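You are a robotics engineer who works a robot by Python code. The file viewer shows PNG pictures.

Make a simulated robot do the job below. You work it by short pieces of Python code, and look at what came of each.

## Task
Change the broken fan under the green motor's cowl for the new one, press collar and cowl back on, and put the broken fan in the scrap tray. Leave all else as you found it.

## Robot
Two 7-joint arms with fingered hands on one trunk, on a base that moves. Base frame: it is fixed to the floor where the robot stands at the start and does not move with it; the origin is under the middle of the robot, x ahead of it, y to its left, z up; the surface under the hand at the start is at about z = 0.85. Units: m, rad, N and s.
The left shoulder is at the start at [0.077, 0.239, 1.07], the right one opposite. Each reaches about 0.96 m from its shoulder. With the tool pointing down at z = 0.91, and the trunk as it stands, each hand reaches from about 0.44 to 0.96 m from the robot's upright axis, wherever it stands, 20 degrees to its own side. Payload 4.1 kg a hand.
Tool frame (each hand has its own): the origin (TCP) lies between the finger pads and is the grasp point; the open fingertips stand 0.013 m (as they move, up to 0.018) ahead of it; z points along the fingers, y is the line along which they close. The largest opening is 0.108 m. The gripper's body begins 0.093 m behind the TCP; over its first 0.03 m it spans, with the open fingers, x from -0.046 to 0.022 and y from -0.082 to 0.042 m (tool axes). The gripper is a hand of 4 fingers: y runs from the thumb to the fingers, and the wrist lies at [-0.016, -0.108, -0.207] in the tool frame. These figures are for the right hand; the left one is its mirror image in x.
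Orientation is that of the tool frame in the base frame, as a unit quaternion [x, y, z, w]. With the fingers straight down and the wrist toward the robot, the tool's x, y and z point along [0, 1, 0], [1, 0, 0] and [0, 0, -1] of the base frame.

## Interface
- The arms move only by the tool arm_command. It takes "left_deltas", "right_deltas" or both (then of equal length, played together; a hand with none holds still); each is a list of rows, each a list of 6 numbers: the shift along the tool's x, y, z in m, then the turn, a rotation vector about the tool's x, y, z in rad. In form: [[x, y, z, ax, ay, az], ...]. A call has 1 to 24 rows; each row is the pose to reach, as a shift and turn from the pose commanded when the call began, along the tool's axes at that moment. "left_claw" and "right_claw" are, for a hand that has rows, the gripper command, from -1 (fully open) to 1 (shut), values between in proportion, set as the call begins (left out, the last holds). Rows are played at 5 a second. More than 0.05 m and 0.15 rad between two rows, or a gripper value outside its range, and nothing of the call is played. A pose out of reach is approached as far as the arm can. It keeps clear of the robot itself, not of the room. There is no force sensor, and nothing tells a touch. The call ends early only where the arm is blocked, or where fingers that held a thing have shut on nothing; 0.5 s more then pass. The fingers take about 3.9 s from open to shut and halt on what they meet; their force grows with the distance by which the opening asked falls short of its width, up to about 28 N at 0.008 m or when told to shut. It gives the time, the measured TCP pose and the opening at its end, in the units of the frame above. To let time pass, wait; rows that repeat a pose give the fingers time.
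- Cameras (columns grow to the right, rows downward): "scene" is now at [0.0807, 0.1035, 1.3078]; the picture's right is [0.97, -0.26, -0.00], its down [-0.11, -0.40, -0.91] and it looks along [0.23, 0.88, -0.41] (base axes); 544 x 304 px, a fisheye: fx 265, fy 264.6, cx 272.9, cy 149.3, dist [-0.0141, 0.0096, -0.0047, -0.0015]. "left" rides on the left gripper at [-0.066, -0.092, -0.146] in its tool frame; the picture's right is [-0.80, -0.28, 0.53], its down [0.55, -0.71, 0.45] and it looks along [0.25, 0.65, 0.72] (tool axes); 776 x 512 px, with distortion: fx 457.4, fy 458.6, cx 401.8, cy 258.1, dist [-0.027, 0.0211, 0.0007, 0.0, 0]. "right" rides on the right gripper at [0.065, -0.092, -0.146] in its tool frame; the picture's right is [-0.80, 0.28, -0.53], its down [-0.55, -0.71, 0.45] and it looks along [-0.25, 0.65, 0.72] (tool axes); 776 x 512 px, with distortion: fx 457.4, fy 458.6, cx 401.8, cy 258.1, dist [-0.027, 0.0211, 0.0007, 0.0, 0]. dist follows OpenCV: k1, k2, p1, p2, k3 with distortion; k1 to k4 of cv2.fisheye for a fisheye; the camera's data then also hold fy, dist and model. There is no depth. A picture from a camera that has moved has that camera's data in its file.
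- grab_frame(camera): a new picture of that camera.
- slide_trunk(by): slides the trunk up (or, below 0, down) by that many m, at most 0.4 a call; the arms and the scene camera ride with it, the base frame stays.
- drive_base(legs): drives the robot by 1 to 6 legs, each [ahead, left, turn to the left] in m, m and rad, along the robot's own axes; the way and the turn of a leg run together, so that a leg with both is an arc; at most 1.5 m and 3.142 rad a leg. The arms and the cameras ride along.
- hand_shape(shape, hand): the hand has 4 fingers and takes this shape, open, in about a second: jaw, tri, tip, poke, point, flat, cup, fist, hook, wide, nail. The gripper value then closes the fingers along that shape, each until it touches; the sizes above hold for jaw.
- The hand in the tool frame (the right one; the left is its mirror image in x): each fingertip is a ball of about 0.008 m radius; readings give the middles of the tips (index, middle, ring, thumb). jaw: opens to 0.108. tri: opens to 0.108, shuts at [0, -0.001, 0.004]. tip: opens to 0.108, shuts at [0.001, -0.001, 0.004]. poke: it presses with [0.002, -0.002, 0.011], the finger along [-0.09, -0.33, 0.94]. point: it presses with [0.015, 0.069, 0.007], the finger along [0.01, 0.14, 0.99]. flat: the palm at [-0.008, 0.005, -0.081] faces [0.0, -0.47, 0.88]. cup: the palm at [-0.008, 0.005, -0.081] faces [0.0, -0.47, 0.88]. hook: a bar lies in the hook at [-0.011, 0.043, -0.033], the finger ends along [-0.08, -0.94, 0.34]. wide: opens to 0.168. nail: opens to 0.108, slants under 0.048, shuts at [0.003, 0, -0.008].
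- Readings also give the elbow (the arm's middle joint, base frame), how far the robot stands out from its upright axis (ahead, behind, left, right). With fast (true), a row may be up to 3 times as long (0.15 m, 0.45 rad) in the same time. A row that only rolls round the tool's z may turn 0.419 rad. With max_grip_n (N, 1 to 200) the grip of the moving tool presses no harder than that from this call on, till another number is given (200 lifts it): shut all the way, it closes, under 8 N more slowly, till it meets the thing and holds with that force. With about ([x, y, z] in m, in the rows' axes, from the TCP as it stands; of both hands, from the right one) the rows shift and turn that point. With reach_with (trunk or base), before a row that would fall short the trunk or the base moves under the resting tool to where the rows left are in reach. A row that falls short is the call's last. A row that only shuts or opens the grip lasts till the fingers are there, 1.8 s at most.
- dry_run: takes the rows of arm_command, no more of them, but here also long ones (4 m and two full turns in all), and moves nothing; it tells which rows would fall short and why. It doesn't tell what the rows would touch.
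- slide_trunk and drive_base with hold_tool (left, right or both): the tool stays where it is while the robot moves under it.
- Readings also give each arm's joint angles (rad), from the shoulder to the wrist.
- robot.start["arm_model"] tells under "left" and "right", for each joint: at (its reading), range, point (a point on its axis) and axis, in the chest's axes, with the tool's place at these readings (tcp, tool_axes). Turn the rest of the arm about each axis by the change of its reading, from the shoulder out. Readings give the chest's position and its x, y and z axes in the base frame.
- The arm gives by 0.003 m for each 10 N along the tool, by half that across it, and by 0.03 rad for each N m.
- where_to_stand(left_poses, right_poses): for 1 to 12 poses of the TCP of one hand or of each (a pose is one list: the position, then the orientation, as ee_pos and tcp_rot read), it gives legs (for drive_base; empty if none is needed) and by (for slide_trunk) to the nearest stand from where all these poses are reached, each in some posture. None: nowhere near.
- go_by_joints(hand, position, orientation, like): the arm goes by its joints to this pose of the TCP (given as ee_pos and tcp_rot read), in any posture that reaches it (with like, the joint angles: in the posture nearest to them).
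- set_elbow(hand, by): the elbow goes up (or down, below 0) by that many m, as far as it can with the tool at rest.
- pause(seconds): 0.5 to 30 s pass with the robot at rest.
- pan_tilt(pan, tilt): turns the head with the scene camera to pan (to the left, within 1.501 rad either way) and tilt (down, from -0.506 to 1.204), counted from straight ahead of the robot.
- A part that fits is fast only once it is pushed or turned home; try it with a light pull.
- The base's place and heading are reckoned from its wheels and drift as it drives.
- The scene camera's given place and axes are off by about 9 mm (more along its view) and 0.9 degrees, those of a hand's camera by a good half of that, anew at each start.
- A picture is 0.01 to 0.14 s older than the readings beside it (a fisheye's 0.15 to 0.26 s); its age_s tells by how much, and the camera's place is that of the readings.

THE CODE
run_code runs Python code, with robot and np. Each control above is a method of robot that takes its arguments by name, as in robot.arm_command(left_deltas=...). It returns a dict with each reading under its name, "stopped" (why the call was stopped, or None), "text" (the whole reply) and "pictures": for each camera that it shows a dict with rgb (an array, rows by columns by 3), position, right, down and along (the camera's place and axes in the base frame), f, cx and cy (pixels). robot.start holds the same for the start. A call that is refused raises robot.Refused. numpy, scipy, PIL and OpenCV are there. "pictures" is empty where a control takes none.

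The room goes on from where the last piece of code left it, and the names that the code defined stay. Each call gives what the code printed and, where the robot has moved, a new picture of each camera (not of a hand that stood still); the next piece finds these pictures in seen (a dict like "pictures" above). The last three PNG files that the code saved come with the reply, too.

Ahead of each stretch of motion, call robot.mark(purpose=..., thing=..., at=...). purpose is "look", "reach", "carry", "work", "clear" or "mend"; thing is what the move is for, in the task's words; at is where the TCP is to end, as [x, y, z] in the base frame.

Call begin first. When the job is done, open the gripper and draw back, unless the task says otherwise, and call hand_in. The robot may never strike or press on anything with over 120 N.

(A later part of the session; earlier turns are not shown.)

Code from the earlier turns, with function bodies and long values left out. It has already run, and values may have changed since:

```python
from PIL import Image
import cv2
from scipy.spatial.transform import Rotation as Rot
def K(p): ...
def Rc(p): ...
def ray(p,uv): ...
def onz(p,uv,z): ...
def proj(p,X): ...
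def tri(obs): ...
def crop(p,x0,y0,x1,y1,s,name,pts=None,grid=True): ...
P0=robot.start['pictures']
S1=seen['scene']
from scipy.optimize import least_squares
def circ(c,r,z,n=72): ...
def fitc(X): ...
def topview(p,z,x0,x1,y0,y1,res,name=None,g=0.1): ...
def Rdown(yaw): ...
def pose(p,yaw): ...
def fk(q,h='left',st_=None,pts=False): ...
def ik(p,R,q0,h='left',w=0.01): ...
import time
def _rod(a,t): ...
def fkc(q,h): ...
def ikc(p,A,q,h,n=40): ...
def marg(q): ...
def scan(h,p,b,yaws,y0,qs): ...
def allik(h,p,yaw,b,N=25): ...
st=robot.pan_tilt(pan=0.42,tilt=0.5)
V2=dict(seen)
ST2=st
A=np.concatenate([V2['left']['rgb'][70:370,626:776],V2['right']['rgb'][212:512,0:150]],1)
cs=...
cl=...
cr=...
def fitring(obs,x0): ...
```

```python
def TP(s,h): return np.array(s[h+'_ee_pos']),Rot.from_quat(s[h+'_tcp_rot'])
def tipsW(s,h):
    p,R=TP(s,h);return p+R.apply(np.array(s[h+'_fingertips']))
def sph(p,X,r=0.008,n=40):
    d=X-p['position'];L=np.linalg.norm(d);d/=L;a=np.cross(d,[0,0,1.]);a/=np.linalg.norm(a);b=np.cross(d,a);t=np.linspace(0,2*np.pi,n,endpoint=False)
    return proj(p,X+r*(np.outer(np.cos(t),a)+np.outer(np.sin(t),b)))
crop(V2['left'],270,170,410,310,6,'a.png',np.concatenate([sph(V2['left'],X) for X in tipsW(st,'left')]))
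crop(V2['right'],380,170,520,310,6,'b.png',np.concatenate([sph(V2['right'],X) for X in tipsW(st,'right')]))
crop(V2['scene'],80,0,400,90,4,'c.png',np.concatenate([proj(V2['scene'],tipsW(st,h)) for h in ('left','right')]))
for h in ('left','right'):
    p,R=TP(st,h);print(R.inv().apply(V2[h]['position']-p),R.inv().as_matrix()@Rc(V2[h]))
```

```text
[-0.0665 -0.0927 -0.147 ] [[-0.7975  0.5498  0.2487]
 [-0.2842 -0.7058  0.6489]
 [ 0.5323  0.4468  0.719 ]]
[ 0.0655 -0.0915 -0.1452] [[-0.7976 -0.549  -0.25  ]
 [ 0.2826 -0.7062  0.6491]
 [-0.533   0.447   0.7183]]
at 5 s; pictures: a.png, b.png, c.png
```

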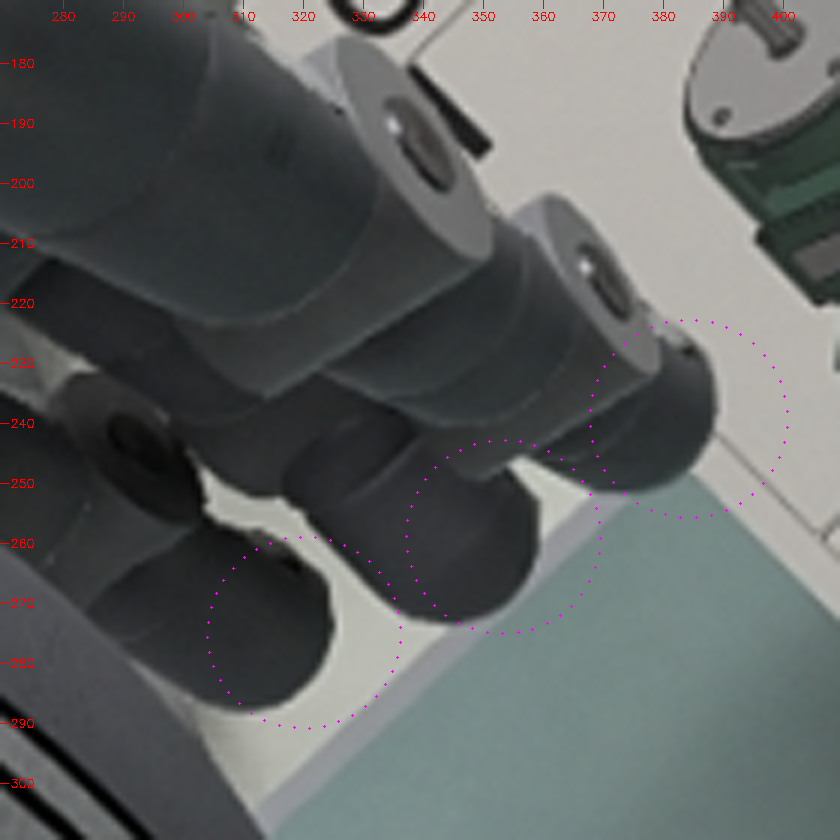

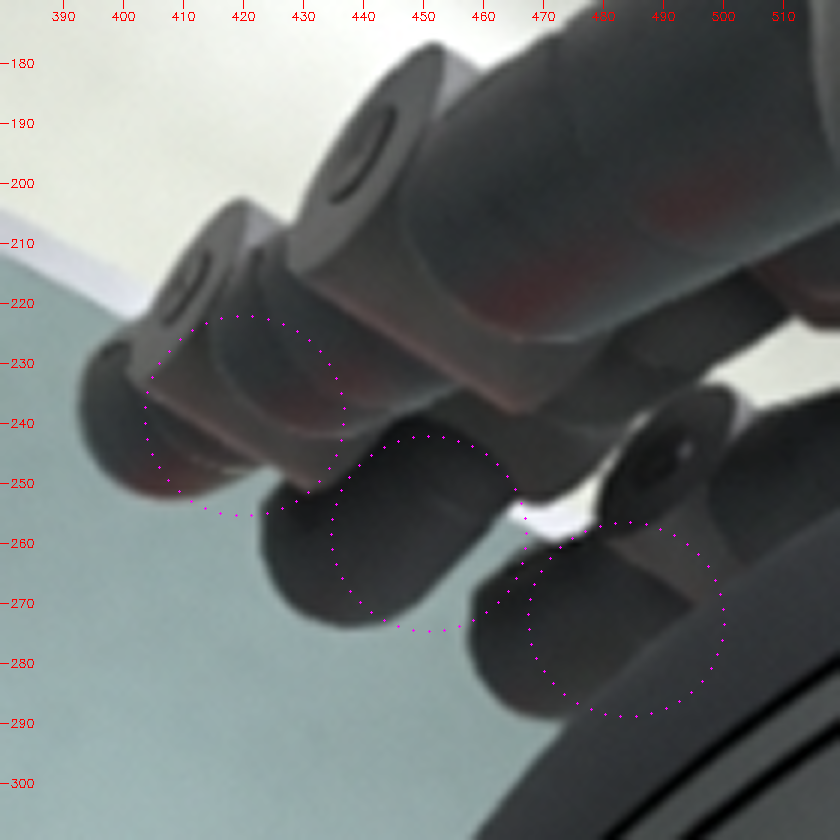

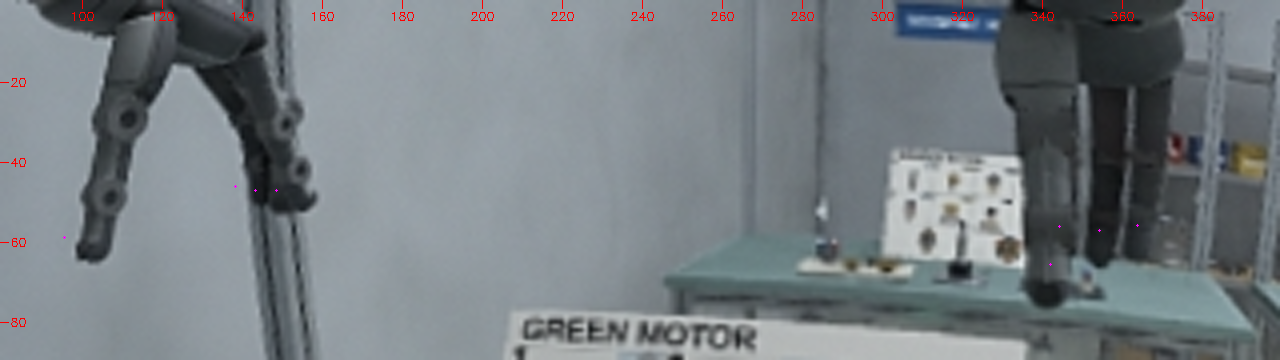

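```python
PIC={}   # key -> (camera name, picture, before drive)
def addpic(k,cam,p,pre=False): PIC[k]=(cam,p,pre)
for c in ('scene','left','right'): addpic(c[0]+'0',c,P0[c],True);addpic(c[0]+'2',c,V2[c])
addpic('s1','scene',S1,True)
MOUNT={c:np.zeros(6) for c in ('scene','left','right')}
def rv(v): return cv2.Rodrigues(np.array(v,float))[0]
def corr(p,m,dr=None,nz=None):
    R=Rc(p);U,_,Vt=np.linalg.svd(R);R=U@Vt;pos=p['position']+R@m[3:];R=R@rv(m[:3])
    if nz is not None: pos=pos+nz[3:];R=rv(nz[:3])@R
    if dr is not None: D=rv([0,0,dr[2]]);pos=D@pos+[dr[0],dr[1],0];R=D@R
    q=dict(p);q.update(position=pos,right=R[:,0],down=R[:,1],along=R[:,2]);return q
def C(cam,p): return corr(p,MOUNT[cam])
CAMT={'left':np.array([-0.0655,-0.092,-0.146]),'right':np.array([0.0655,-0.092,-0.146])}
CAMR={'left':np.array([[-0.7975,0.5494,0.2494],[-0.2834,-0.706,0.649],[0.5327,0.4469,0.7187]])};CAMR['right']=CAMR['left']*np.array([[1,-1,-1],[-1,1,1],[-1,1,1]])
def camTCP(h,p):
    R=Rot.from_matrix(Rc(p)@CAMR[h].T);return p['position']-R.apply(CAMT[h]),R
JAW=np.array([[0.009,0.061,0.0043],[-0.01,0.0616,0.004],[-0.028,0.0623,0.0]])
KNOWN=[]  # (key, world points, uv, sigma)
t,R=camTCP('left',V2['left']);KNOWN.append(('l2',t+R.apply(JAW*[-1,1,1]),np.array([[373.5,236],[344,258.3],[310,272.8]]),.8,True))
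t,R=camTCP('right',V2['right']);KNOWN.append(('r2',t+R.apply(JAW),np.array([[408,237.5],[438,259],[472.4,274.3]]),.8,True))
KNOWN.append(('s2',np.array([tipsW(ST2,'left')[3],tipsW(ST2,'right')[3],tipsW(ST2,'right')[1]]),np.array([[102,60.5],[341,70.5],[354,62]]),1.5,False))
KNOWN.append(('s0',tipsW(robot.start,'left')[[3,0,2]],np.array([[380,74.5],[428,79.5],[417.5,74.5]]),1.5,False))
# automatic matches
sift=cv2.SIFT_create(nfeatures=3000,contrastThreshold=0.02)
FE={}
def feats(k):
    if k not in FE:
        cam,p,_=PIC[k];g=cv2.cvtColor(p['rgb'],cv2.COLOR_RGB2GRAY);s=2
        kp,d=sift.detectAndCompute(cv2.resize(g,None,fx=s,fy=s,interpolation=cv2.INTER_CUBIC),None)
        FE[k]=((np.array([a.pt for a in kp])+.25)/s-.5,d)
    return FE[k]
def match(a,b,tol=14):
    (ua,da),(ub,db)=feats(a),feats(b);M=cv2.BFMatcher().knnMatch(da,db,k=2);out=[];pa=C(*PIC[a][:2]);pb=C(*PIC[b][:2]);sn=set()
    for m,n in M:
        if m.distance<.75*n.distance:
            key=tuple(np.round(ua[m.queryIdx]))
            if key in sn: continue
            X,res=tri([(pa,ua[m.queryIdx]),(pb,ub[m.trainIdx])])
            if np.abs(res).max()<tol and (X-pa['position'])@pa['along']>.1 and (X-pb['position'])@pb['along']>.1 and -0.3<X[2]<1.13:
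                sn.add(key);out.append([(a,ua[m.queryIdx]),(b,ub[m.trainIdx])])
    return out
TR=[]
import itertools
for a,b in itertools.combinations(PIC,2):
    m=match(a,b);print(a,b,len(m),end='; ');TR+=m[:: max(1,len(m)//60)]
TR+=[[('l2',[711.5,118]),('r2',[237,305])],[('l0',[716,468]),('r2',[137.5,394.7])],[('s2',[297,210.5]),('r2',[137.5,394.7])]]
RINGS={'cowl':dict(x=np.array([.32,.48,1.09,.062]),obs=[('s2',cs,.7),('l2',cl,.7),('r2',cr,.7)])}
DR=np.zeros(3);NZ={}
def BA(verbose=True):
    global DR,PC
    keys=list(PIC);rn=list(RINGS);pairs={}
    for (a,ua),(b,ub) in TR: pairs.setdefault((a,b),[]).append((ua,ub))
    loc=lambda k,u: ray(PIC[k][1],u)@Rc(PIC[k][1])
    pr={ab:(loc(ab[0],[x[0] for x in v]),loc(ab[1],[x[1] for x in v])) for ab,v in pairs.items()}
    x0=np.r_[MOUNT['scene'],MOUNT['left'],MOUNT['right'],DR,np.concatenate([NZ.get(k,np.zeros(6)) for k in keys]),np.concatenate([RINGS[n]['x'] for n in rn])]
    o=21+6*len(keys)
    def pics(x):
        M={'scene':x[:6],'left':x[6:12],'right':x[12:18]}
        return M,{k:corr(PIC[k][1],M[PIC[k][0]],x[18:21] if PIC[k][2] else None,x[21+6*i:27+6*i]) for i,k in enumerate(keys)}
    def f(x,rep=False):
        M,Pc=pics(x);r=[x[:6]/[.01,.01,.01,.006,.006,.009],x[6:12]/[.006,.006,.006,.0035,.0035,.005],x[12:18]/[.006,.006,.006,.0035,.0035,.005],x[18:21]/[.006,.006,.01],x[21:o]/np.tile([.0012]*3+[.0005]*3,len(keys))]
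        for k,X,uv,s,own in KNOWN:
            p=corr(PIC[k][1],M[PIC[k][0]]);e=(proj(p,X)-uv);r.append(e.ravel()/s)
            if rep:print('known',k,np.round(e.ravel(),1))
        for (a,b),(da,db) in pr.items():
            A=da@Rc(Pc[a]).T;B=db@Rc(Pc[b]).T;t=Pc[b]['position']-Pc[a]['position']
            na=np.cross(t,A);nb=np.cross(t,B);e=(na*B).sum(1)/np.sqrt((na**2).sum(1)/Pc[b]['f']**2+(nb**2).sum(1)/Pc[a]['f']**2)/.5
            r.append(np.sign(e)*np.sqrt(2*np.log1p(e*e/2)))
            if rep:print(a,b,len(e),'%.2f'%np.median(np.abs(e*.5)),end='; ')
        for i,n in enumerate(rn):
            c=x[o+4*i:o+4*i+4]
            for k,u,s in RINGS[n]['obs']:
                X=onz(Pc[k],u,c[2]);d=X[:,:2]-c[:2];Y=X.copy();Y[:,:2]=c[:2]+d/np.linalg.norm(d,axis=1)[:,None]*c[3]
                e=np.linalg.norm(proj(Pc[k],Y)-u,axis=1)*np.sign(np.linalg.norm(d,axis=1)-c[3]);r.append(e/s)
                if rep:print('\nring',n,k,'%.2f'%np.sqrt(np.mean(e**2)),end='')
        return np.concatenate(r)
    s=least_squares(f,x0,x_scale=.003,max_nfev=40);x=s.x;M,PC=pics(x)
    for c in M:MOUNT[c]=M[c].copy()
    DR=x[18:21].copy()
    for i,k in enumerate(keys):NZ[k]=x[21+6*i:27+6*i].copy()
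    sd=np.sqrt(np.diag(np.linalg.pinv(s.jac.T@s.jac)))
    if verbose:f(x,True)
    print('\n',MOUNT,DR,'\nsd',sd[:21])
    for i,n in enumerate(rn):RINGS[n]['x']=x[o+4*i:o+4*i+4].copy();print(n,RINGS[n]['x'],sd[o+4*i:o+4*i+4])
t0=time.time();BA();print(time.time()-t0)
```

```text
s0 s2 106; s0 l0 32; s0 l2 46; s0 r0 0; s0 r2 37; s0 s1 173; s2 l0 23; s2 l2 28; s2 r0 3; s2 r2 19; s2 s1 107; l0 l2 309; l0 r0 9; l0 r2 286; l0 s1 27; l2 r0 1; l2 r2 263; l2 s1 43; r0 r2 55; r0 s1 6; r2 s1 33; known l2 [ 1.1  0.8 -0.9 -0.8 -0.4  0.1]
known r2 [-1.3 -0.   0.8 -0.2  0.5  0.3]
known s2 [0.9 0.2 1.4 1.2 1.5 0.6]
known s0 [ 0.3 -0.8  0.4  0.5 -0.   0.3]
s0 s2 106 0.15; s0 l0 32 0.16; s0 l2 46 0.18; s0 r2 37 0.18; s0 s1 87 0.12; s2 l0 23 0.24; s2 l2 28 0.18; s2 r0 3 0.46; s2 r2 20 0.25; s2 s1 107 0.22; l0 l2 62 0.10; l0 r0 9 0.34; l0 r2 73 0.14; l0 s1 27 0.30; l2 r0 1 0.92; l2 r2 67 0.17; l2 s1 43 0.20; r0 r2 55 0.25; r0 s1 6 0.20; r2 s1 33 0.31; 
ring cowl s2 0.87
ring cowl l2 0.45
ring cowl r2 0.85
 {'scene': array([ 0.0058, -0.0111, -0.0144,  0.002 , -0.0013, -0.0137]), 'left': array([ 0.0028, -0.0011, -0.0059,  0.0049,  0.0008,  0.0046]), 'right': array([-0.0049,  0.0092, -0.0034,  0.0041, -0.0013,  0.008 ])} [ 0.0016 -0.0039 -0.0035] 
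sd [0.0018 0.0018 0.0015 0.0009 0.0011 0.0012 0.002  0.0024 0.0017 0.0006 0.0005 0.0013 0.0023 0.002  0.0019 0.0005 0.0005 0.0013 0.0008 0.001  0.0013]
cowl [0.3166 0.4751 1.0988 0.0616] [0.001  0.0005 0.0013 0.0003]
1.0607273578643799
at 5 s; pictures: none, as the robot has not moved
```

```python
print(tri([(PC['l2'],[711.5,118]),(PC['r2'],[237,305])]),tri([(PC['l0'],[716,468]),(PC['r2'],[137.5,394.7]),(PC['s2'],[297,210.5])]))
CW=RINGS['cowl']['x'].copy()
def zOnCyl(p,uv,c,r):
    out=[]
    for d in ray(p,uv):
        o=p['position'][:2]-c[:2];a=d[:2]@d[:2];b=o@d[:2];t=(-b-np.sqrt(max(0,b*b-a*(o@o-r*r))))/a;out.append(p['position'][2]+t*d[2])
    return np.array(out)
print('cowl bottom',zOnCyl(PC['s2'],np.array([[350,416]])/6+[190,110]-.5,CW,CW[3]),zOnCyl(PC['l2'],np.array([[598,832],[470,780]])/4+[626,70]-.5,CW,CW[3]))
robot.mark(purpose="reach",thing="green motor's cowl",at=[0.317,0.475,1.08])
st=robot.hand_shape(shape='wide',hand='left');print(st['text'])
g=robot.grab_frame(camera='scene')['pictures']['scene'];crop(g,70,0,190,80,8,'a.png')
```

```text
(array([0.5616, 0.3711, 0.8524]), [array([-0.2, -0.1]), array([-0. ,  0.2])]) (array([0.4222, 0.4047, 0.8602]), [array([-1.2,  0.4]), array([-0.9,  0.5]), array([ 0.7, -0.1])])
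cowl bottom [1.0467] [1.0448 1.0439]
time_s: 6.0
left_ee_pos: [0.2584, 0.7148, 1.2606]
left_tcp_rot: [0.708, 0.706, -0.002, 0.001]
left_finger_gap: 0.1659
left_shape: wide
left_fingertips: [[-0.0089, 0.0906, -0.0176], [0.0107, 0.0904, -0.0176], [0.0281, 0.0901, -0.0217], [0.0103, -0.0903, -0.0161]]
left_joint angles: [0.354, 2.039, 0.41, 1.77, 1.974, -1.566, 0.454]
left_elbow: [-0.1163, 0.7916, 1.2583]
right_ee_pos: [0.3857, 0.3276, 1.2357]
right_tcp_rot: [0.708, 0.706, -0.001, 0.0]
right_finger_gap: 0.1079
right_shape: jaw
right_fingertips: [[0.0084, 0.0606, 0.0043], [-0.0104, 0.0618, 0.0042], [-0.0278, 0.0624, -0.0004], [-0.0078, -0.0603, 0.0024]]
right_joint angles: [2.161, 0.494, -1.127, 1.096, -1.686, 1.73, -2.08]
right_elbow: [0.1971, 0.0097, 1.3286]
trunk travel left (down, up): [-0.575, 0.365]
robot x, y, heading: [-0.1989, 0.2164, -0.008]
stands out: [0.666, 0.289, 0.657, 0.3]
chest position: [-0.1937, 0.2179, 1.0687]
chest axes: [[1.0, -0.0038, -0.0032], [0.0038, 1.0, -0.0023], [0.0032, 0.0022, 1.0]]
head pan, tilt: [0.422, 0.499]
at 6 s; pictures: scene, left, a.png
```

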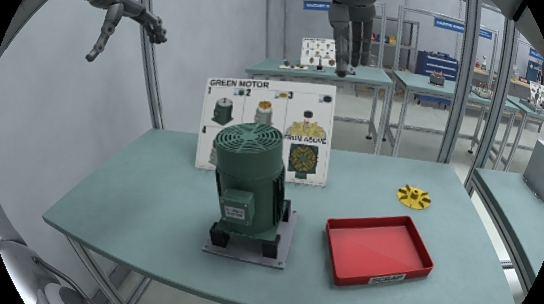

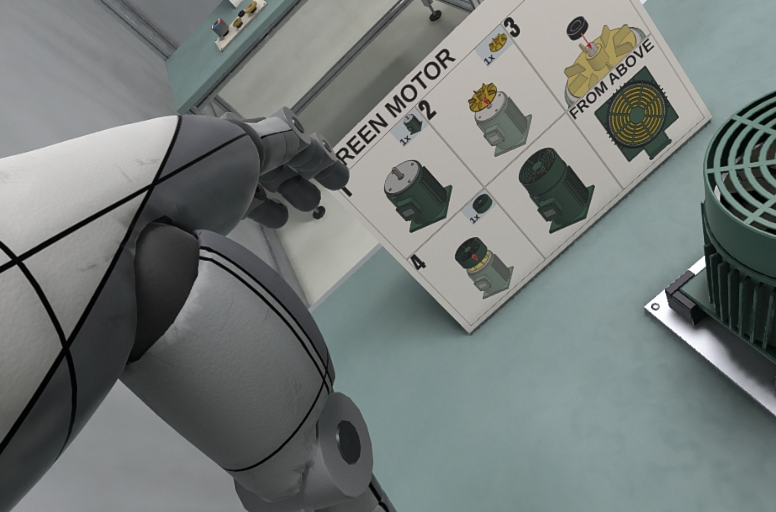

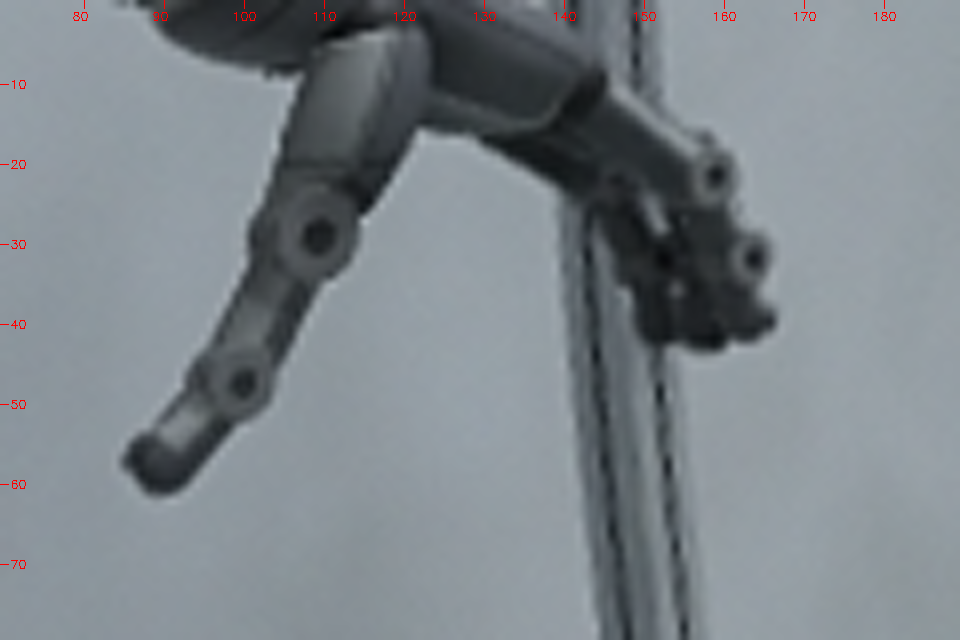

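```python
def ontool(p,uv,s,h,x):
    t,R=TP(s,h);o=R.inv().apply(p['position']-t);d=R.inv().apply(ray(p,uv));x=np.array(x);return o+d*((x-o[0])/d[:,0])[:,None]
ps=PC['s2']
print('jaw thumb',ontool(ps,[[111.3,28.7],[106.3,48.3],[102,60.5]],st,'left',[-.008,-.004,.007]))
print('jaw index',ontool(ps,[[150.5,29.7],[154,41.3],[154.5,48.5]],st,'left',[-.021,-.02,-.009]))
pg=C('scene',g)
print('wide thumb',ontool(pg,np.array([[318,235],[245,382],[162,462]])/8+[70,0]-.5,st,'left',[-.006,-.001,.01]))
print('wide index',ontool(pg,np.array([[716,173],[755,257],[745,318]])/8+[70,0]-.5,st,'left',[-.021,-.02,-.009]))
crop(V2['scene'],70,0,190,80,8,'a.png')
```

```text
jaw thumb [[-0.008  -0.0421 -0.0553]
 [-0.004  -0.0554 -0.0204]
 [ 0.007  -0.0623  0.0011]]
jaw index [[-0.021   0.0445 -0.0399]
 [-0.02    0.0524 -0.0141]
 [-0.009   0.0612  0.0024]]
wide thumb [[-0.006  -0.0459 -0.0562]
 [-0.001  -0.0674 -0.0256]
 [ 0.01   -0.0869 -0.0117]]
wide index [[-0.021   0.069  -0.0562]
 [-0.02    0.082  -0.0318]
 [-0.009   0.0866 -0.0149]]
at 6 s; pictures: a.png
```

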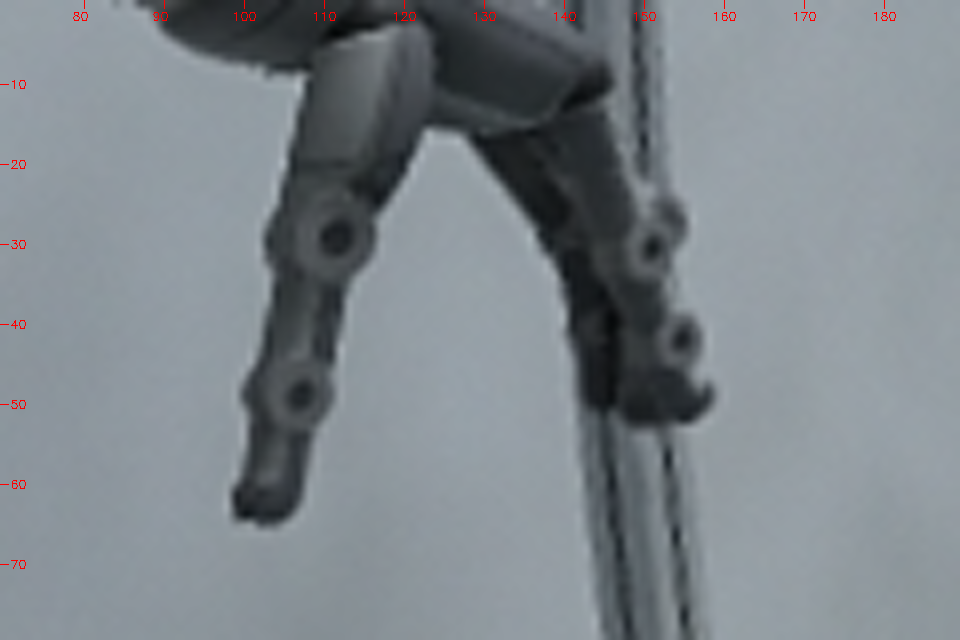

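```python
from scipy.interpolate import CubicSpline
from scipy.spatial.transform import Slerp
CMD={}
for h in ('left','right'):
    a,Ra=TP(st,h);b,Rb=camTCP(h,V2[h]);CMD[h]=((a+b)/2,Rot.concatenate([Ra,Rb]).mean())
def RD(y): return Rdown(np.radians(y))
def bez(P,n=400):
    P=np.array(P,float);t=np.linspace(0,1,n)[:,None,None];Q=np.repeat(P[None],n,0)
    while Q.shape[1]>1:Q=Q[:,:-1]*(1-t)+Q[:,1:]*t
    return Q[:,0]
def rounded(P,r=0.04):
    P=[np.array(p,float) for p in P];out=[P[0]]
    for i in range(1,len(P)-1):
        a=P[i-1]-P[i];b=P[i+1]-P[i];la=np.linalg.norm(a);lb=np.linalg.norm(b);ri=r[i-1] if np.ndim(r) else r
        out+=list(bez([P[i]+a/la*min(ri,la*(1 if i==1 else .5)),P[i],P[i]+b/lb*min(ri,lb*(1 if i==len(P)-2 else .5))],30))
    return np.array(out+[P[-1]])
def path(h,via,R1=None,n=None,v=0.035,r=0.04,rot=(0,1)):
    p0,R0=CMD[h];R1=R0 if R1 is None else R1;Q=rounded([p0]+list(via),r);s=np.r_[0,np.cumsum(np.linalg.norm(np.diff(Q,axis=0),axis=1)+1e-12)]
    ang=(R1*R0.inv()).magnitude()
    if n is None:n=int(min(24,max(2,np.ceil(1.3*s[-1]/v),np.ceil(1.3*ang/(rot[1]-rot[0])/.13))))
    t=(np.arange(n)+.5)/n;w=np.minimum(1,np.minimum(t,1-t)/.22);u=np.cumsum(w)/w.sum();sl=Slerp([0,1],Rot.concatenate([R0,R1]))
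    return [(np.array([np.interp(a*s[-1],s,Q[:,j]) for j in range(3)]),sl(np.clip((a-rot[0])/(rot[1]-rot[0]),0,1))) for a in u]
def rows(h,L):
    p0,R0=CMD[h];return [[float(x) for x in np.r_[R0.inv().apply(p-p0),(R0.inv()*R).as_rotvec()]] for p,R in L]
def report(h):
    p,R=TP(st,h);print(h,'tcp',p,'off',np.round((p-CMD[h][0])*1000,1),'mm rot off',np.round((R*CMD[h][1].inv()).as_rotvec(),3),'gap',st[h+'_finger_gap'],'\n  tips',st[h+'_fingertips'],'\n  q',st[h+'_joint angles'])
def move(left=None,right=None,dry=False,**kw):
    global st
    a={h+'_deltas':rows(h,L) for h,L in (('left',left),('right',right)) if L}
    if dry: print(robot.dry_run(**a)['text']);return
    st=robot.arm_command(**a,**kw)
    print('t',st['time_s'],'stopped',st['stopped'],'chest',st['chest position'])
    if st['stopped']:print(st['text'])
    for h,L in (('left',left),('right',right)):
        if L: CMD[h]=L[-1];report(h)
YL=-40;RL=RD(YL)
GC=np.r_[CW[:2],1.083]-RL.apply([0.0095,0,0])
L=path('left',[GC+[0,0,.11],GC+[0,0,.04]],RL,n=12,r=0.08);R_=path('right',[[0.31,0.26,1.18]],RD(35),n=8);R_+= [R_[-1]]*4
move(L,R_,dry=True)
```

```text
every row is in reach
left fingertips at the last pose, as now bent (base frame): [[0.373, 0.402, 1.142], [0.385, 0.416, 1.142], [0.396, 0.43, 1.145], [0.246, 0.533, 1.14]]
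right fingertips at the last pose, as now bent (base frame): [[0.354, 0.302, 1.177], [0.365, 0.287, 1.177], [0.376, 0.272, 1.181], [0.263, 0.219, 1.179]]
at 6 s; pictures: scene
```

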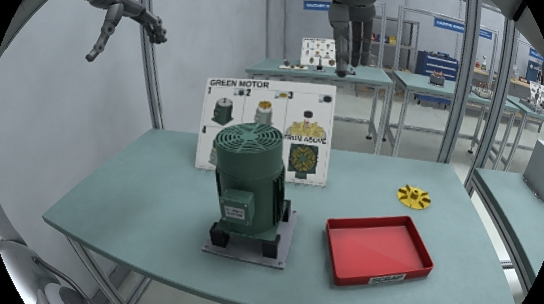

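```python
robot.mark(purpose="reach",thing="green motor's cowl",at=GC.tolist())
move(L,R_,left_claw=-0.85)
```

```text
t 9.4 stopped None chest [-0.1938, 0.2171, 1.0682]
left tcp [0.3084 0.4669 1.1246] off [-2.1 -0.9  1.6] mm rot off [ 0.003 -0.001 -0.004] gap 0.1523 
  tips [[-0.0089, 0.0854, -0.013], [0.0095, 0.0846, -0.0129], [0.0281, 0.086, -0.0173], [0.0101, -0.085, -0.0129]] 
  q [-0.225, 2.34, 0.686, 2.098, 2.325, -0.82, 0.108]
right tcp [0.3083 0.258  1.1811] off [-1.7 -2.   1.1] mm rot off [-0.003 -0.001 -0.005] gap 0.1079 
  tips [[0.0084, 0.0606, 0.0043], [-0.0104, 0.0618, 0.0042], [-0.0278, 0.0624, -0.0004], [-0.0078, -0.0603, 0.0024]] 
  q [1.906, 0.782, -0.944, 1.634, -1.534, 1.532, -2.395]
at 9 s; pictures: scene, right, left
```

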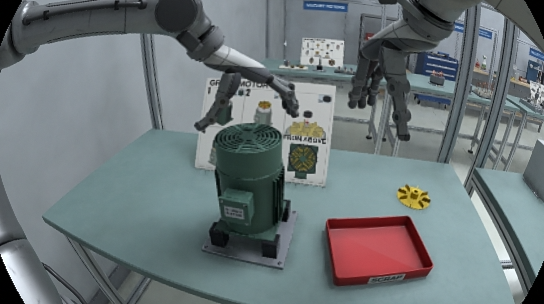

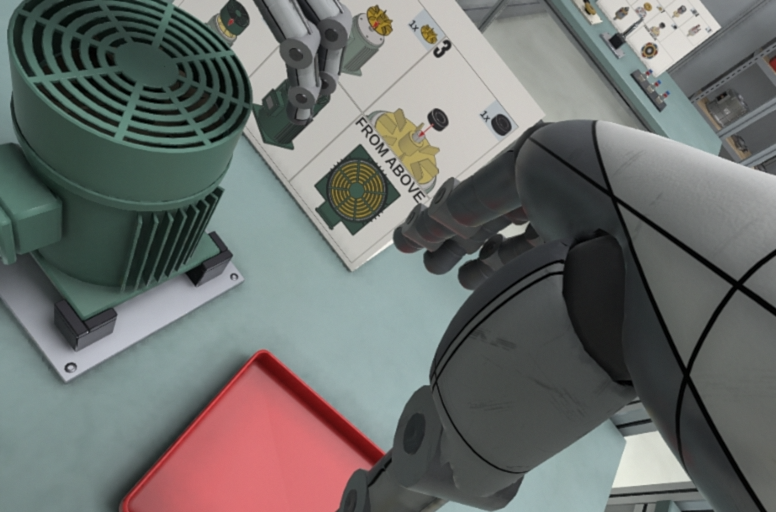

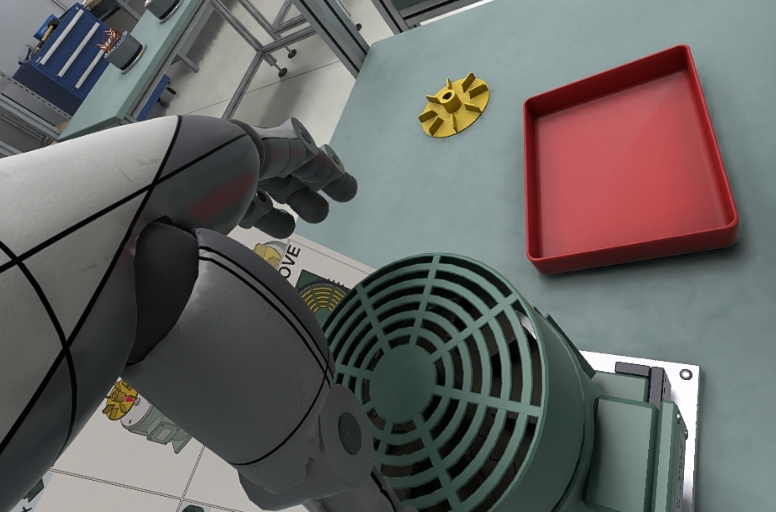

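```python
V3=dict(seen);ST3=st
for c in ('left','right'):addpic(c[0]+'3',c,V3[c])
for h in ('left','right'):print(camTCP(h,V3[h])[0],st[h+'_ee_pos'])
pl=C('left',V3['left']);pr=C('right',V3['right'])
crop(pl,310,230,720,512,3,'a.png',proj(pl,circ(CW,CW[3],CW[2])))
crop(pr,0,0,300,400,3,'b.png',proj(pr,circ(CW,CW[3],CW[2])))
ims=[topview(p,CW[2],CW[0]-.07,CW[0]+.07,CW[1]-.07,CW[1]+.07,.00025) for p in (pl,pr)]
Image.fromarray(np.concatenate(ims,1)).save('c.png')
```

```text
[0.3087 0.4679 1.1251] [0.3084, 0.4669, 1.1246]
[0.3096 0.2599 1.1818] [0.3083, 0.258, 1.1811]
at 9 s; pictures: a.png, b.png, c.png
```

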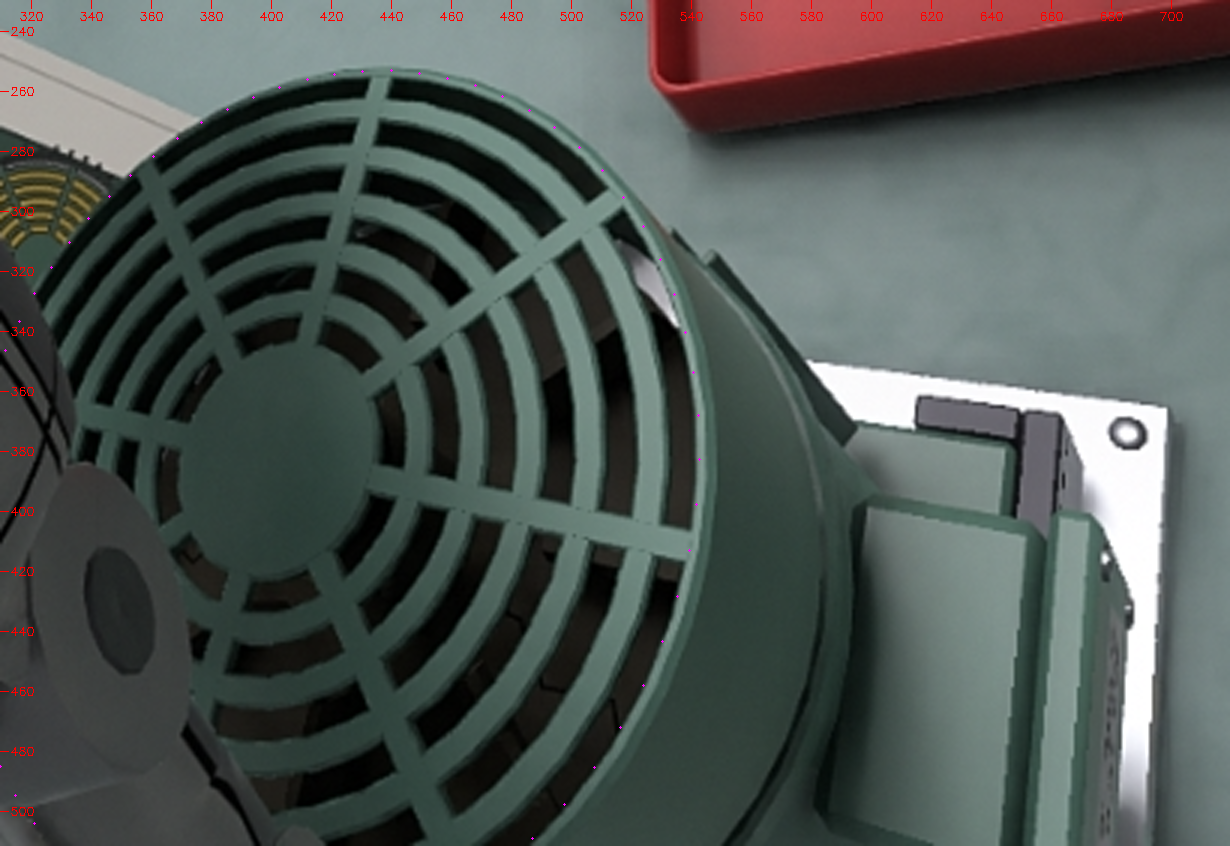

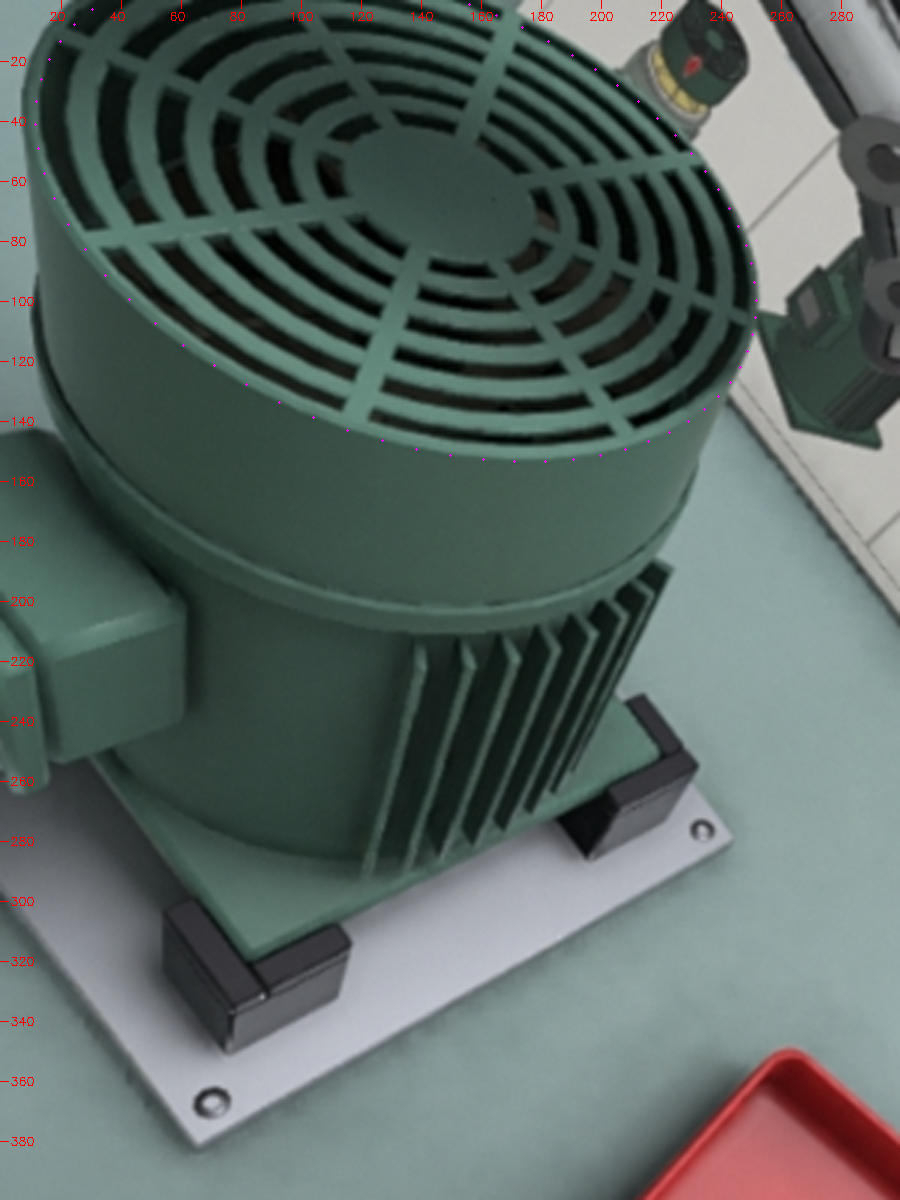

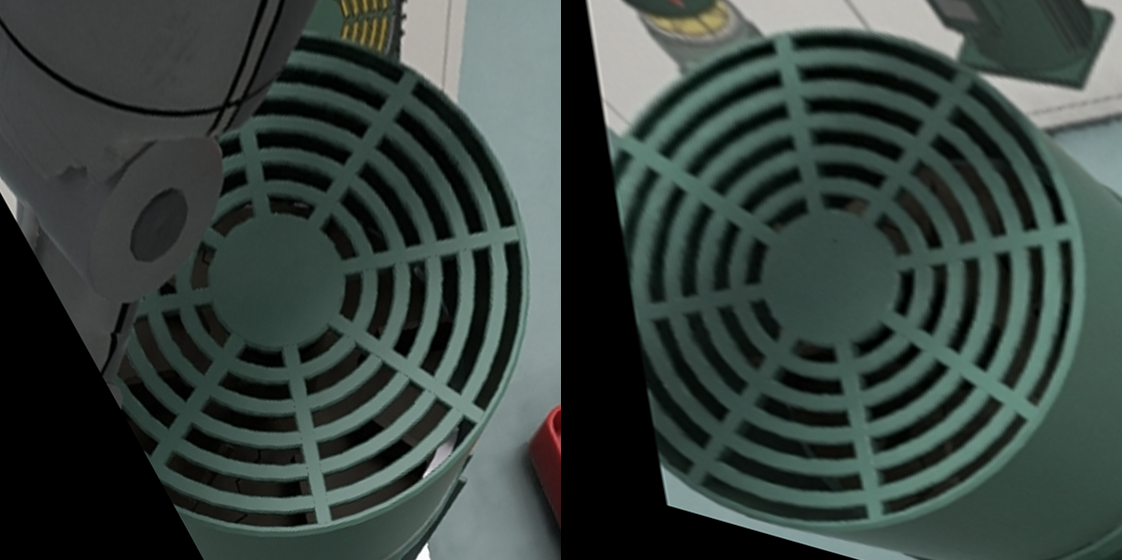

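```python
def px(pts,s,x0,y0): return np.array(pts,float)/s+[x0,y0]-.5
def tv2px(p,ij,off=0): # top view pixel -> picture pixel
    ij=np.array(ij,float);return proj(p,np.c_[CW[0]+.07-ij[:,1]*.00025,CW[1]+.07-(ij[:,0]-off)*.00025,np.full(len(ij),CW[2])])
# spoke / outer ring crossings
xl=px([[372,106],[585,222],[646,534],[432,802],[157,196]],3,310,230)
xr=px([[722,308],[606,410],[367,385],[128,236],[88,47],[668,161]],3,0,0)
print(onz(pl,xl,CW[2]),onz(pr,xr,CW[2]))
for i,j in [(0,0),(1,1),(2,2),(3,3),(4,5)]: print(tri([(pl,xl[i]),(pr,xr[j])]))
for i,j in [(0,1),(1,2),(2,3),(3,4),(4,0)]: print(tri([(pl,xl[i]),(pr,xr[j])]))
```

```text
[[0.3277 0.4209 1.0988]
 [0.2852 0.4295 1.0988]
 [0.2614 0.4647 1.0988]
 [0.2737 0.5038 1.0988]
 [0.3618 0.4461 1.0988]] [[0.3633 0.4473 1.0988]
 [0.3273 0.4239 1.0988]
 [0.2876 0.4338 1.0988]
 [0.2626 0.4673 1.0988]
 [0.2697 0.5095 1.0988]
 [0.3693 0.4886 1.0988]]
(array([0.333 , 0.4246, 1.1161]), [array([-30.6, -11.9]), array([-22.7,  13.1])])
(array([0.3116, 0.4245, 1.0891]), [array([-37.4, -15.9]), array([-30.5,  12.1])])
(array([0.2909, 0.4624, 1.0564]), [array([-23.9, -10.1]), array([-19.3,   6.4])])
(array([0.2811, 0.5072, 1.0619]), [array([22. ,  5.1]), array([14.5, -8.2])])
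(array([0.339 , 0.4518, 1.1302]), [array([-13.9,  -4.2]), array([-8.5,  6.9])])
(array([0.3257, 0.4218, 1.1016]), [array([-0.3, -0.1]), array([-0.2,  0.1])])
(array([0.2849, 0.4305, 1.1023]), [array([-3.4, -0.9]), array([-2.5,  1.3])])
(array([0.2613, 0.4649, 1.1012]), [array([-2. , -0.6]), array([-1.5,  0.5])])
(array([0.2688, 0.5022, 1.1063]), [array([3.5, 1.1]), array([ 2.4, -1. ])])
(array([0.3621, 0.4463, 1.0995]), [array([-1.2, -0.3]), array([-0.7,  0.6])])
at 9 s; pictures: none, as the robot has not moved
```

```python
ga,gb=[cv2.GaussianBlur(i[:,:,1].astype('f4'),(0,0),1.5) for i in ims]
def peak(r):
    _,m,_,(x,y)=cv2.minMaxLoc(r)
    if not(0<x<r.shape[1]-1 and 0<y<r.shape[0]-1):return 0,x,y
    return m,x+.5*(r[y,x-1]-r[y,x+1])/(r[y,x-1]-2*r[y,x]+r[y,x+1]),y+.5*(r[y-1,x]-r[y+1,x])/(r[y-1,x]-2*r[y,x]+r[y+1,x])
for (x,y) in [(385,120),(460,245),(435,385),(312,465),(185,425),(375,262),(355,335),(297,375),(335,195),(228,360)]:
    w=26;m,dx,dy=peak(cv2.matchTemplate(gb[y-w-14:y+w+15,x-w-14:x+w+15],ga[y-w:y+w+1,x-w:x+w+1],cv2.TM_CCOEFF_NORMED));print(round(m,2),round(dx-14,1),round(dy-14,1))
    if m>.7:TR.append([('l3',tv2px(pl,[[x,y]])[0]),('r3',tv2px(pr,[[x+dx-14,y+dy-14]])[0])])
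TR+=[[('l3',px([1168,408],3,310,230)),('r3',px([197,1146],3,0,0))],[('l3',px([1128,433],3,310,230)),('r3',px([212,1102],3,0,0))],[('r2',px([500,757],4,0,212)),('r3',px([702,830],3,0,0))]]
for a in ('l3','r3'):
    for b in ('l2','r2','s2','r0','l0')+(('r3',) if a=='l3' else ()):
        m=match(a,b,5);print(a,b,len(m),end='; ');TR+=m[:: max(1,len(m)//60)]
RINGS['cowl']['obs']+=[('l3',px([[128,175],[240,101],[380,68],[520,100],[620,175],[690,305],[717,450],[700,600],[640,725],[560,830]],3,310,230),.8),('r3',px([[27,80],[45,190],[130,300],[300,412],[500,459],[650,441],[740,365],[757,285],[700,150],[600,62]],3,0,0),.8)]
BA()
```

```text
0.99 -7.1 -2.0
0.98 -7.0 -2.6
0.97 -7.9 -3.2
0.97 -7.9 -4.5
0.98 -7.7 -5.5
0.96 -7.1 -3.5
0.96 -7.7 -3.1
0.96 -7.5 -4.3
0.96 -7.8 -2.9
0.95 -7.2 -4.7
l3 l2 33; l3 r2 46; l3 s2 17; l3 r0 11; l3 l0 56; l3 r3 28; r3 l2 172; r3 r2 210; r3 s2 28; r3 r0 4; r3 l0 157; known l2 [ 1.3  0.6 -0.9 -0.8 -0.7  0.2]
known r2 [-1.2 -0.1  0.8 -0.2  0.4  0.5]
known s2 [0.9 0.5 1.2 1.4 1.2 0.7]
known s0 [ 0.1 -0.7  0.2  0.5 -0.2  0.3]
s0 s2 106 0.16; s0 l0 32 0.15; s0 l2 46 0.18; s0 r2 37 0.19; s0 s1 87 0.13; s2 l0 23 0.22; s2 l2 28 0.18; s2 r0 3 0.70; s2 r2 20 0.29; s2 s1 107 0.21; l0 l2 62 0.10; l0 r0 9 0.30; l0 r2 73 0.12; l0 s1 27 0.28; l2 r0 1 1.31; l2 r2 67 0.17; l2 s1 43 0.20; r0 r2 55 0.34; r0 s1 6 0.24; r2 s1 33 0.35; l3 r3 40 0.18; r2 r3 1 0.05; l3 l2 33 0.13; l3 r2 46 0.12; l3 s2 17 0.20; l3 r0 11 0.46; l3 l0 56 0.10; r3 l2 86 0.13; r3 r2 70 0.13; r3 s2 28 0.21; r3 r0 4 0.13; r3 l0 79 0.17; 
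ring cowl s2 0.88
ring cowl l2 0.56
ring cowl r2 0.89
ring cowl l3 0.96
ring cowl r3 0.64
 {'scene': array([ 0.0051, -0.0115, -0.0139,  0.0024, -0.0018, -0.0142]), 'left': array([ 0.0047,  0.0033, -0.007 ,  0.0037,  0.0012,  0.006 ]), 'right': array([-0.0065,  0.0102, -0.0063,  0.0039, -0.0016,  0.0081])} [ 0.0023 -0.0052 -0.0011] 
sd [0.0015 0.0016 0.0013 0.0008 0.0009 0.0011 0.0015 0.0013 0.0013 0.0004 0.0004 0.001  0.0014 0.0015 0.0014 0.0004 0.0004 0.0009 0.0007 0.0009 0.001 ]
cowl [0.3159 0.4749 1.0994 0.0621] [0.0008 0.0004 0.0009 0.0001]
at 9 s; pictures: none, as the robot has not moved
```

```python
CW=RINGS['cowl']['x'].copy()
def anchor(h,pic,w=1.):
    a,Ra=TP(st,h);b,Rb=camTCP(h,pic);CMD[h]=(CMD[h][0]*(1-w)+w*(a+b)/2,CMD[h][1])
anchor('left',V3['left']);anchor('right',V3['right'])
GC=np.r_[CW[:2],1.081]-RL.apply([0.0095,0,0])
robot.mark(purpose="reach",thing="green motor's cowl",at=GC.tolist())
move(path('left',[GC],n=4))
Vpre={c:robot.grab_frame(camera=c)['pictures'][c] for c in ('left','right','scene')}
move([CMD['left']],left_claw=1)
```

```text
t 10.7 stopped None chest [-0.1939, 0.2171, 1.0682]
left tcp [0.309  0.4679 1.0808] off [-0.8  0.3 -0.2] mm rot off [ 0.004  0.002 -0.004] gap 0.156 
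  tips [[-0.0089, 0.0854, -0.013], [0.0095, 0.0846, -0.0129], [0.0281, 0.086, -0.0173], [0.0104, -0.0859, -0.0128]] 
  q [-0.258, 2.34, 0.627, 2.185, 2.238, -0.705, 0.15]
t 12.8 stopped None chest [-0.1937, 0.2171, 1.0682]
left tcp [0.3122 0.4637 1.083 ] off [ 2.4 -3.9  2. ] mm rot off [-0.003 -0.008 -0.004] gap 0.1275 
  tips [[-0.0098, 0.0628, 0.0041], [0.0098, 0.0622, 0.0042], [0.0289, 0.0597, -0.0001], [0.009, -0.0772, -0.0048]] 
  q [-0.258, 2.339, 0.628, 2.183, 2.238, -0.698, 0.152]
at 13 s; pictures: scene, left
```

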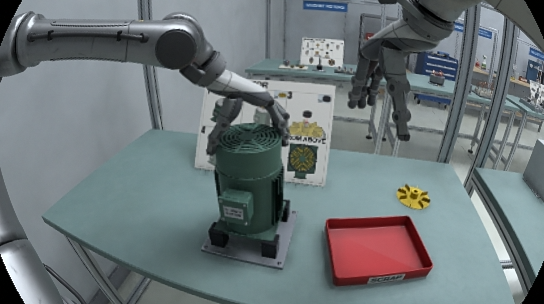

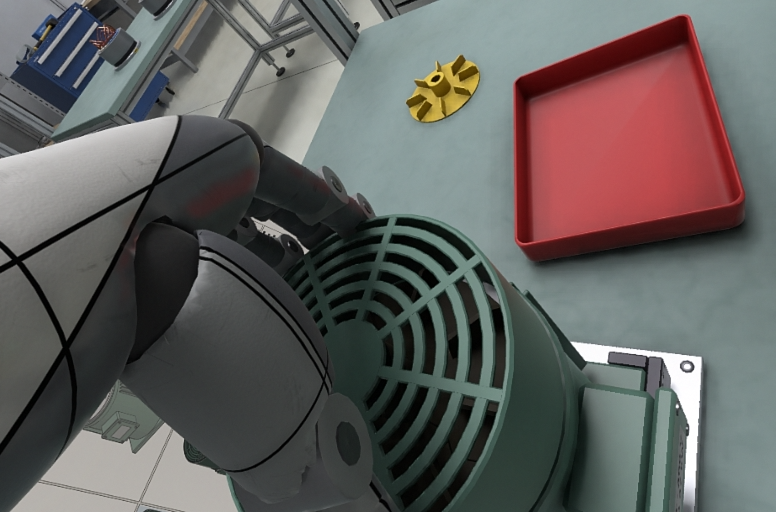

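```python
def grab(*cs): return {c:robot.grab_frame(camera=c)['pictures'][c] for c in (cs or ('left','right','scene'))}
V4=grab();ST4=st
crop(np.concatenate([Vpre['right']['rgb'][0:260,0:320],V4['right']['rgb'][0:260,0:320]],1),0,0,640,260,2,'a.png')
crop(np.concatenate([Vpre['scene']['rgb'][70:200,190:310],V4['scene']['rgb'][70:200,190:310]],1),0,0,240,130,6,'b.png')
print(camTCP('left',Vpre['left'])[0],camTCP('left',V4['left'])[0],(camTCP('left',V4['left'])[1]*camTCP('left',Vpre['left'])[1].inv()).as_rotvec())
print(robot.grab_frame(camera='left')['text'])
```

```text
[0.3096 0.467  1.0809] [0.3127 0.4646 1.0835] [-0.0071 -0.0073  0.0002]
taken
at 13 s; pictures: a.png, b.png
```

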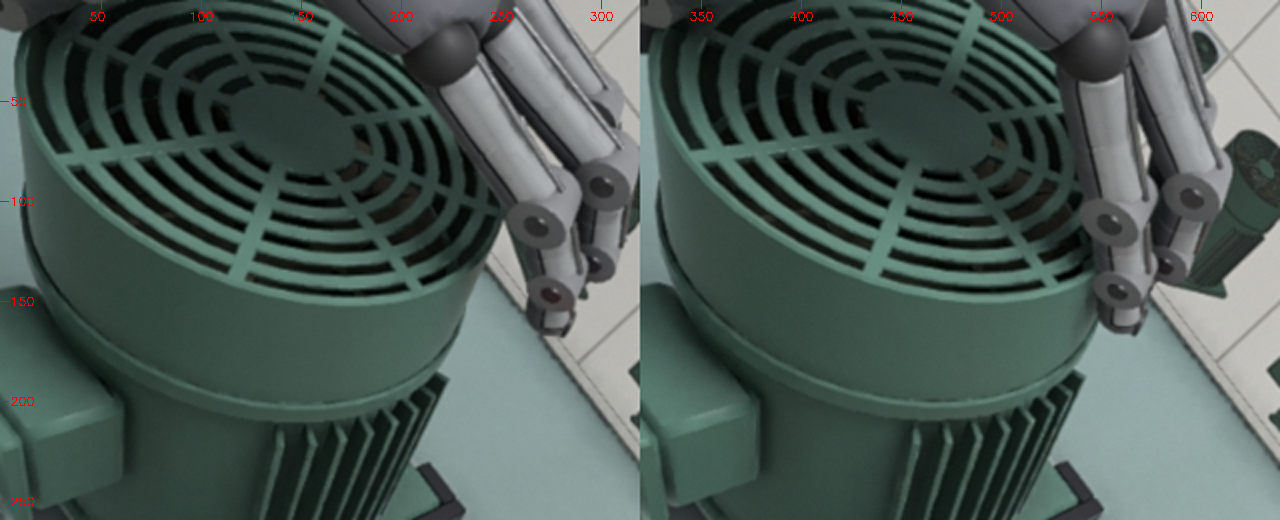

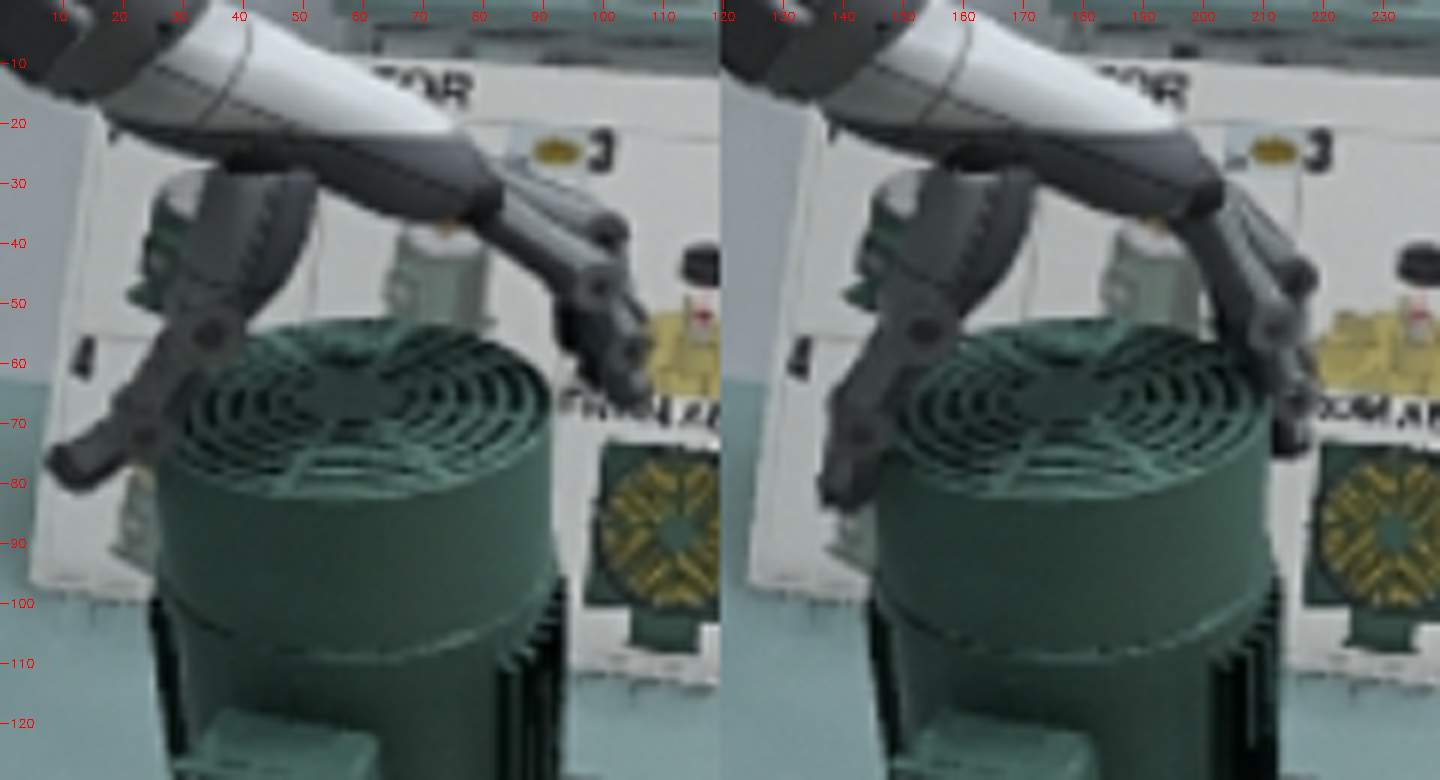

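```python
def shift(a,b,x,y,w=12,s=10):
    A,B=[cv2.cvtColor(i['rgb'],cv2.COLOR_RGB2GRAY).astype('f4') for i in (a,b)]
    m,dx,dy=peak(cv2.matchTemplate(B[y-w-s:y+w+s+1,x-w-s:x+w+s+1],A[y-w:y+w+1,x-w:x+w+1],cv2.TM_CCOEFF_NORMED));return np.round([dx-s,dy-s,m],2)
for n,(x,y,z) in dict(cowl=(122,120,1.0995),fin_top=(165,217,1.035),fin_bot=(150,280,.92),box=(40,205,1.0),flange=(90,305,.9),bolt=(70,367,.858),tray=(262,356,.88)).items():
    d=shift(Vpre['right'],V4['right'],x,y,w=8 if n=='flange' else 12);print(n,d,(onz(pr,[[x+d[0],y+d[1]]],z)-onz(pr,[[x,y]],z))*1000)
crop(np.concatenate([Vpre['right']['rgb'][220:390,40:250],V4['right']['rgb'][220:390,40:250]],1),0,0,420,170,3,'a.png')
```

```text
cowl [-2.64 -1.88  0.98] [[-0.8303  1.3227  0.    ]]
fin_top [-1.9  -1.22  0.98] [[-0.7727  1.1511  0.    ]]
fin_bot [-1.7   0.27  0.98] [[-1.3142  0.1905  0.    ]]
box [-2.67 -0.94  0.99] [[-1.1236  0.9821  0.    ]]
flange [-0.81 -0.79  0.98] [[-0.2969  0.8598  0.    ]]
bolt [-1.27 -0.69  0.97] [[-0.6082  0.9433  0.    ]]
tray [-0.92 -0.73  1.  ] [[-0.5093  1.0523  0.    ]]
at 13 s; pictures: a.png
```

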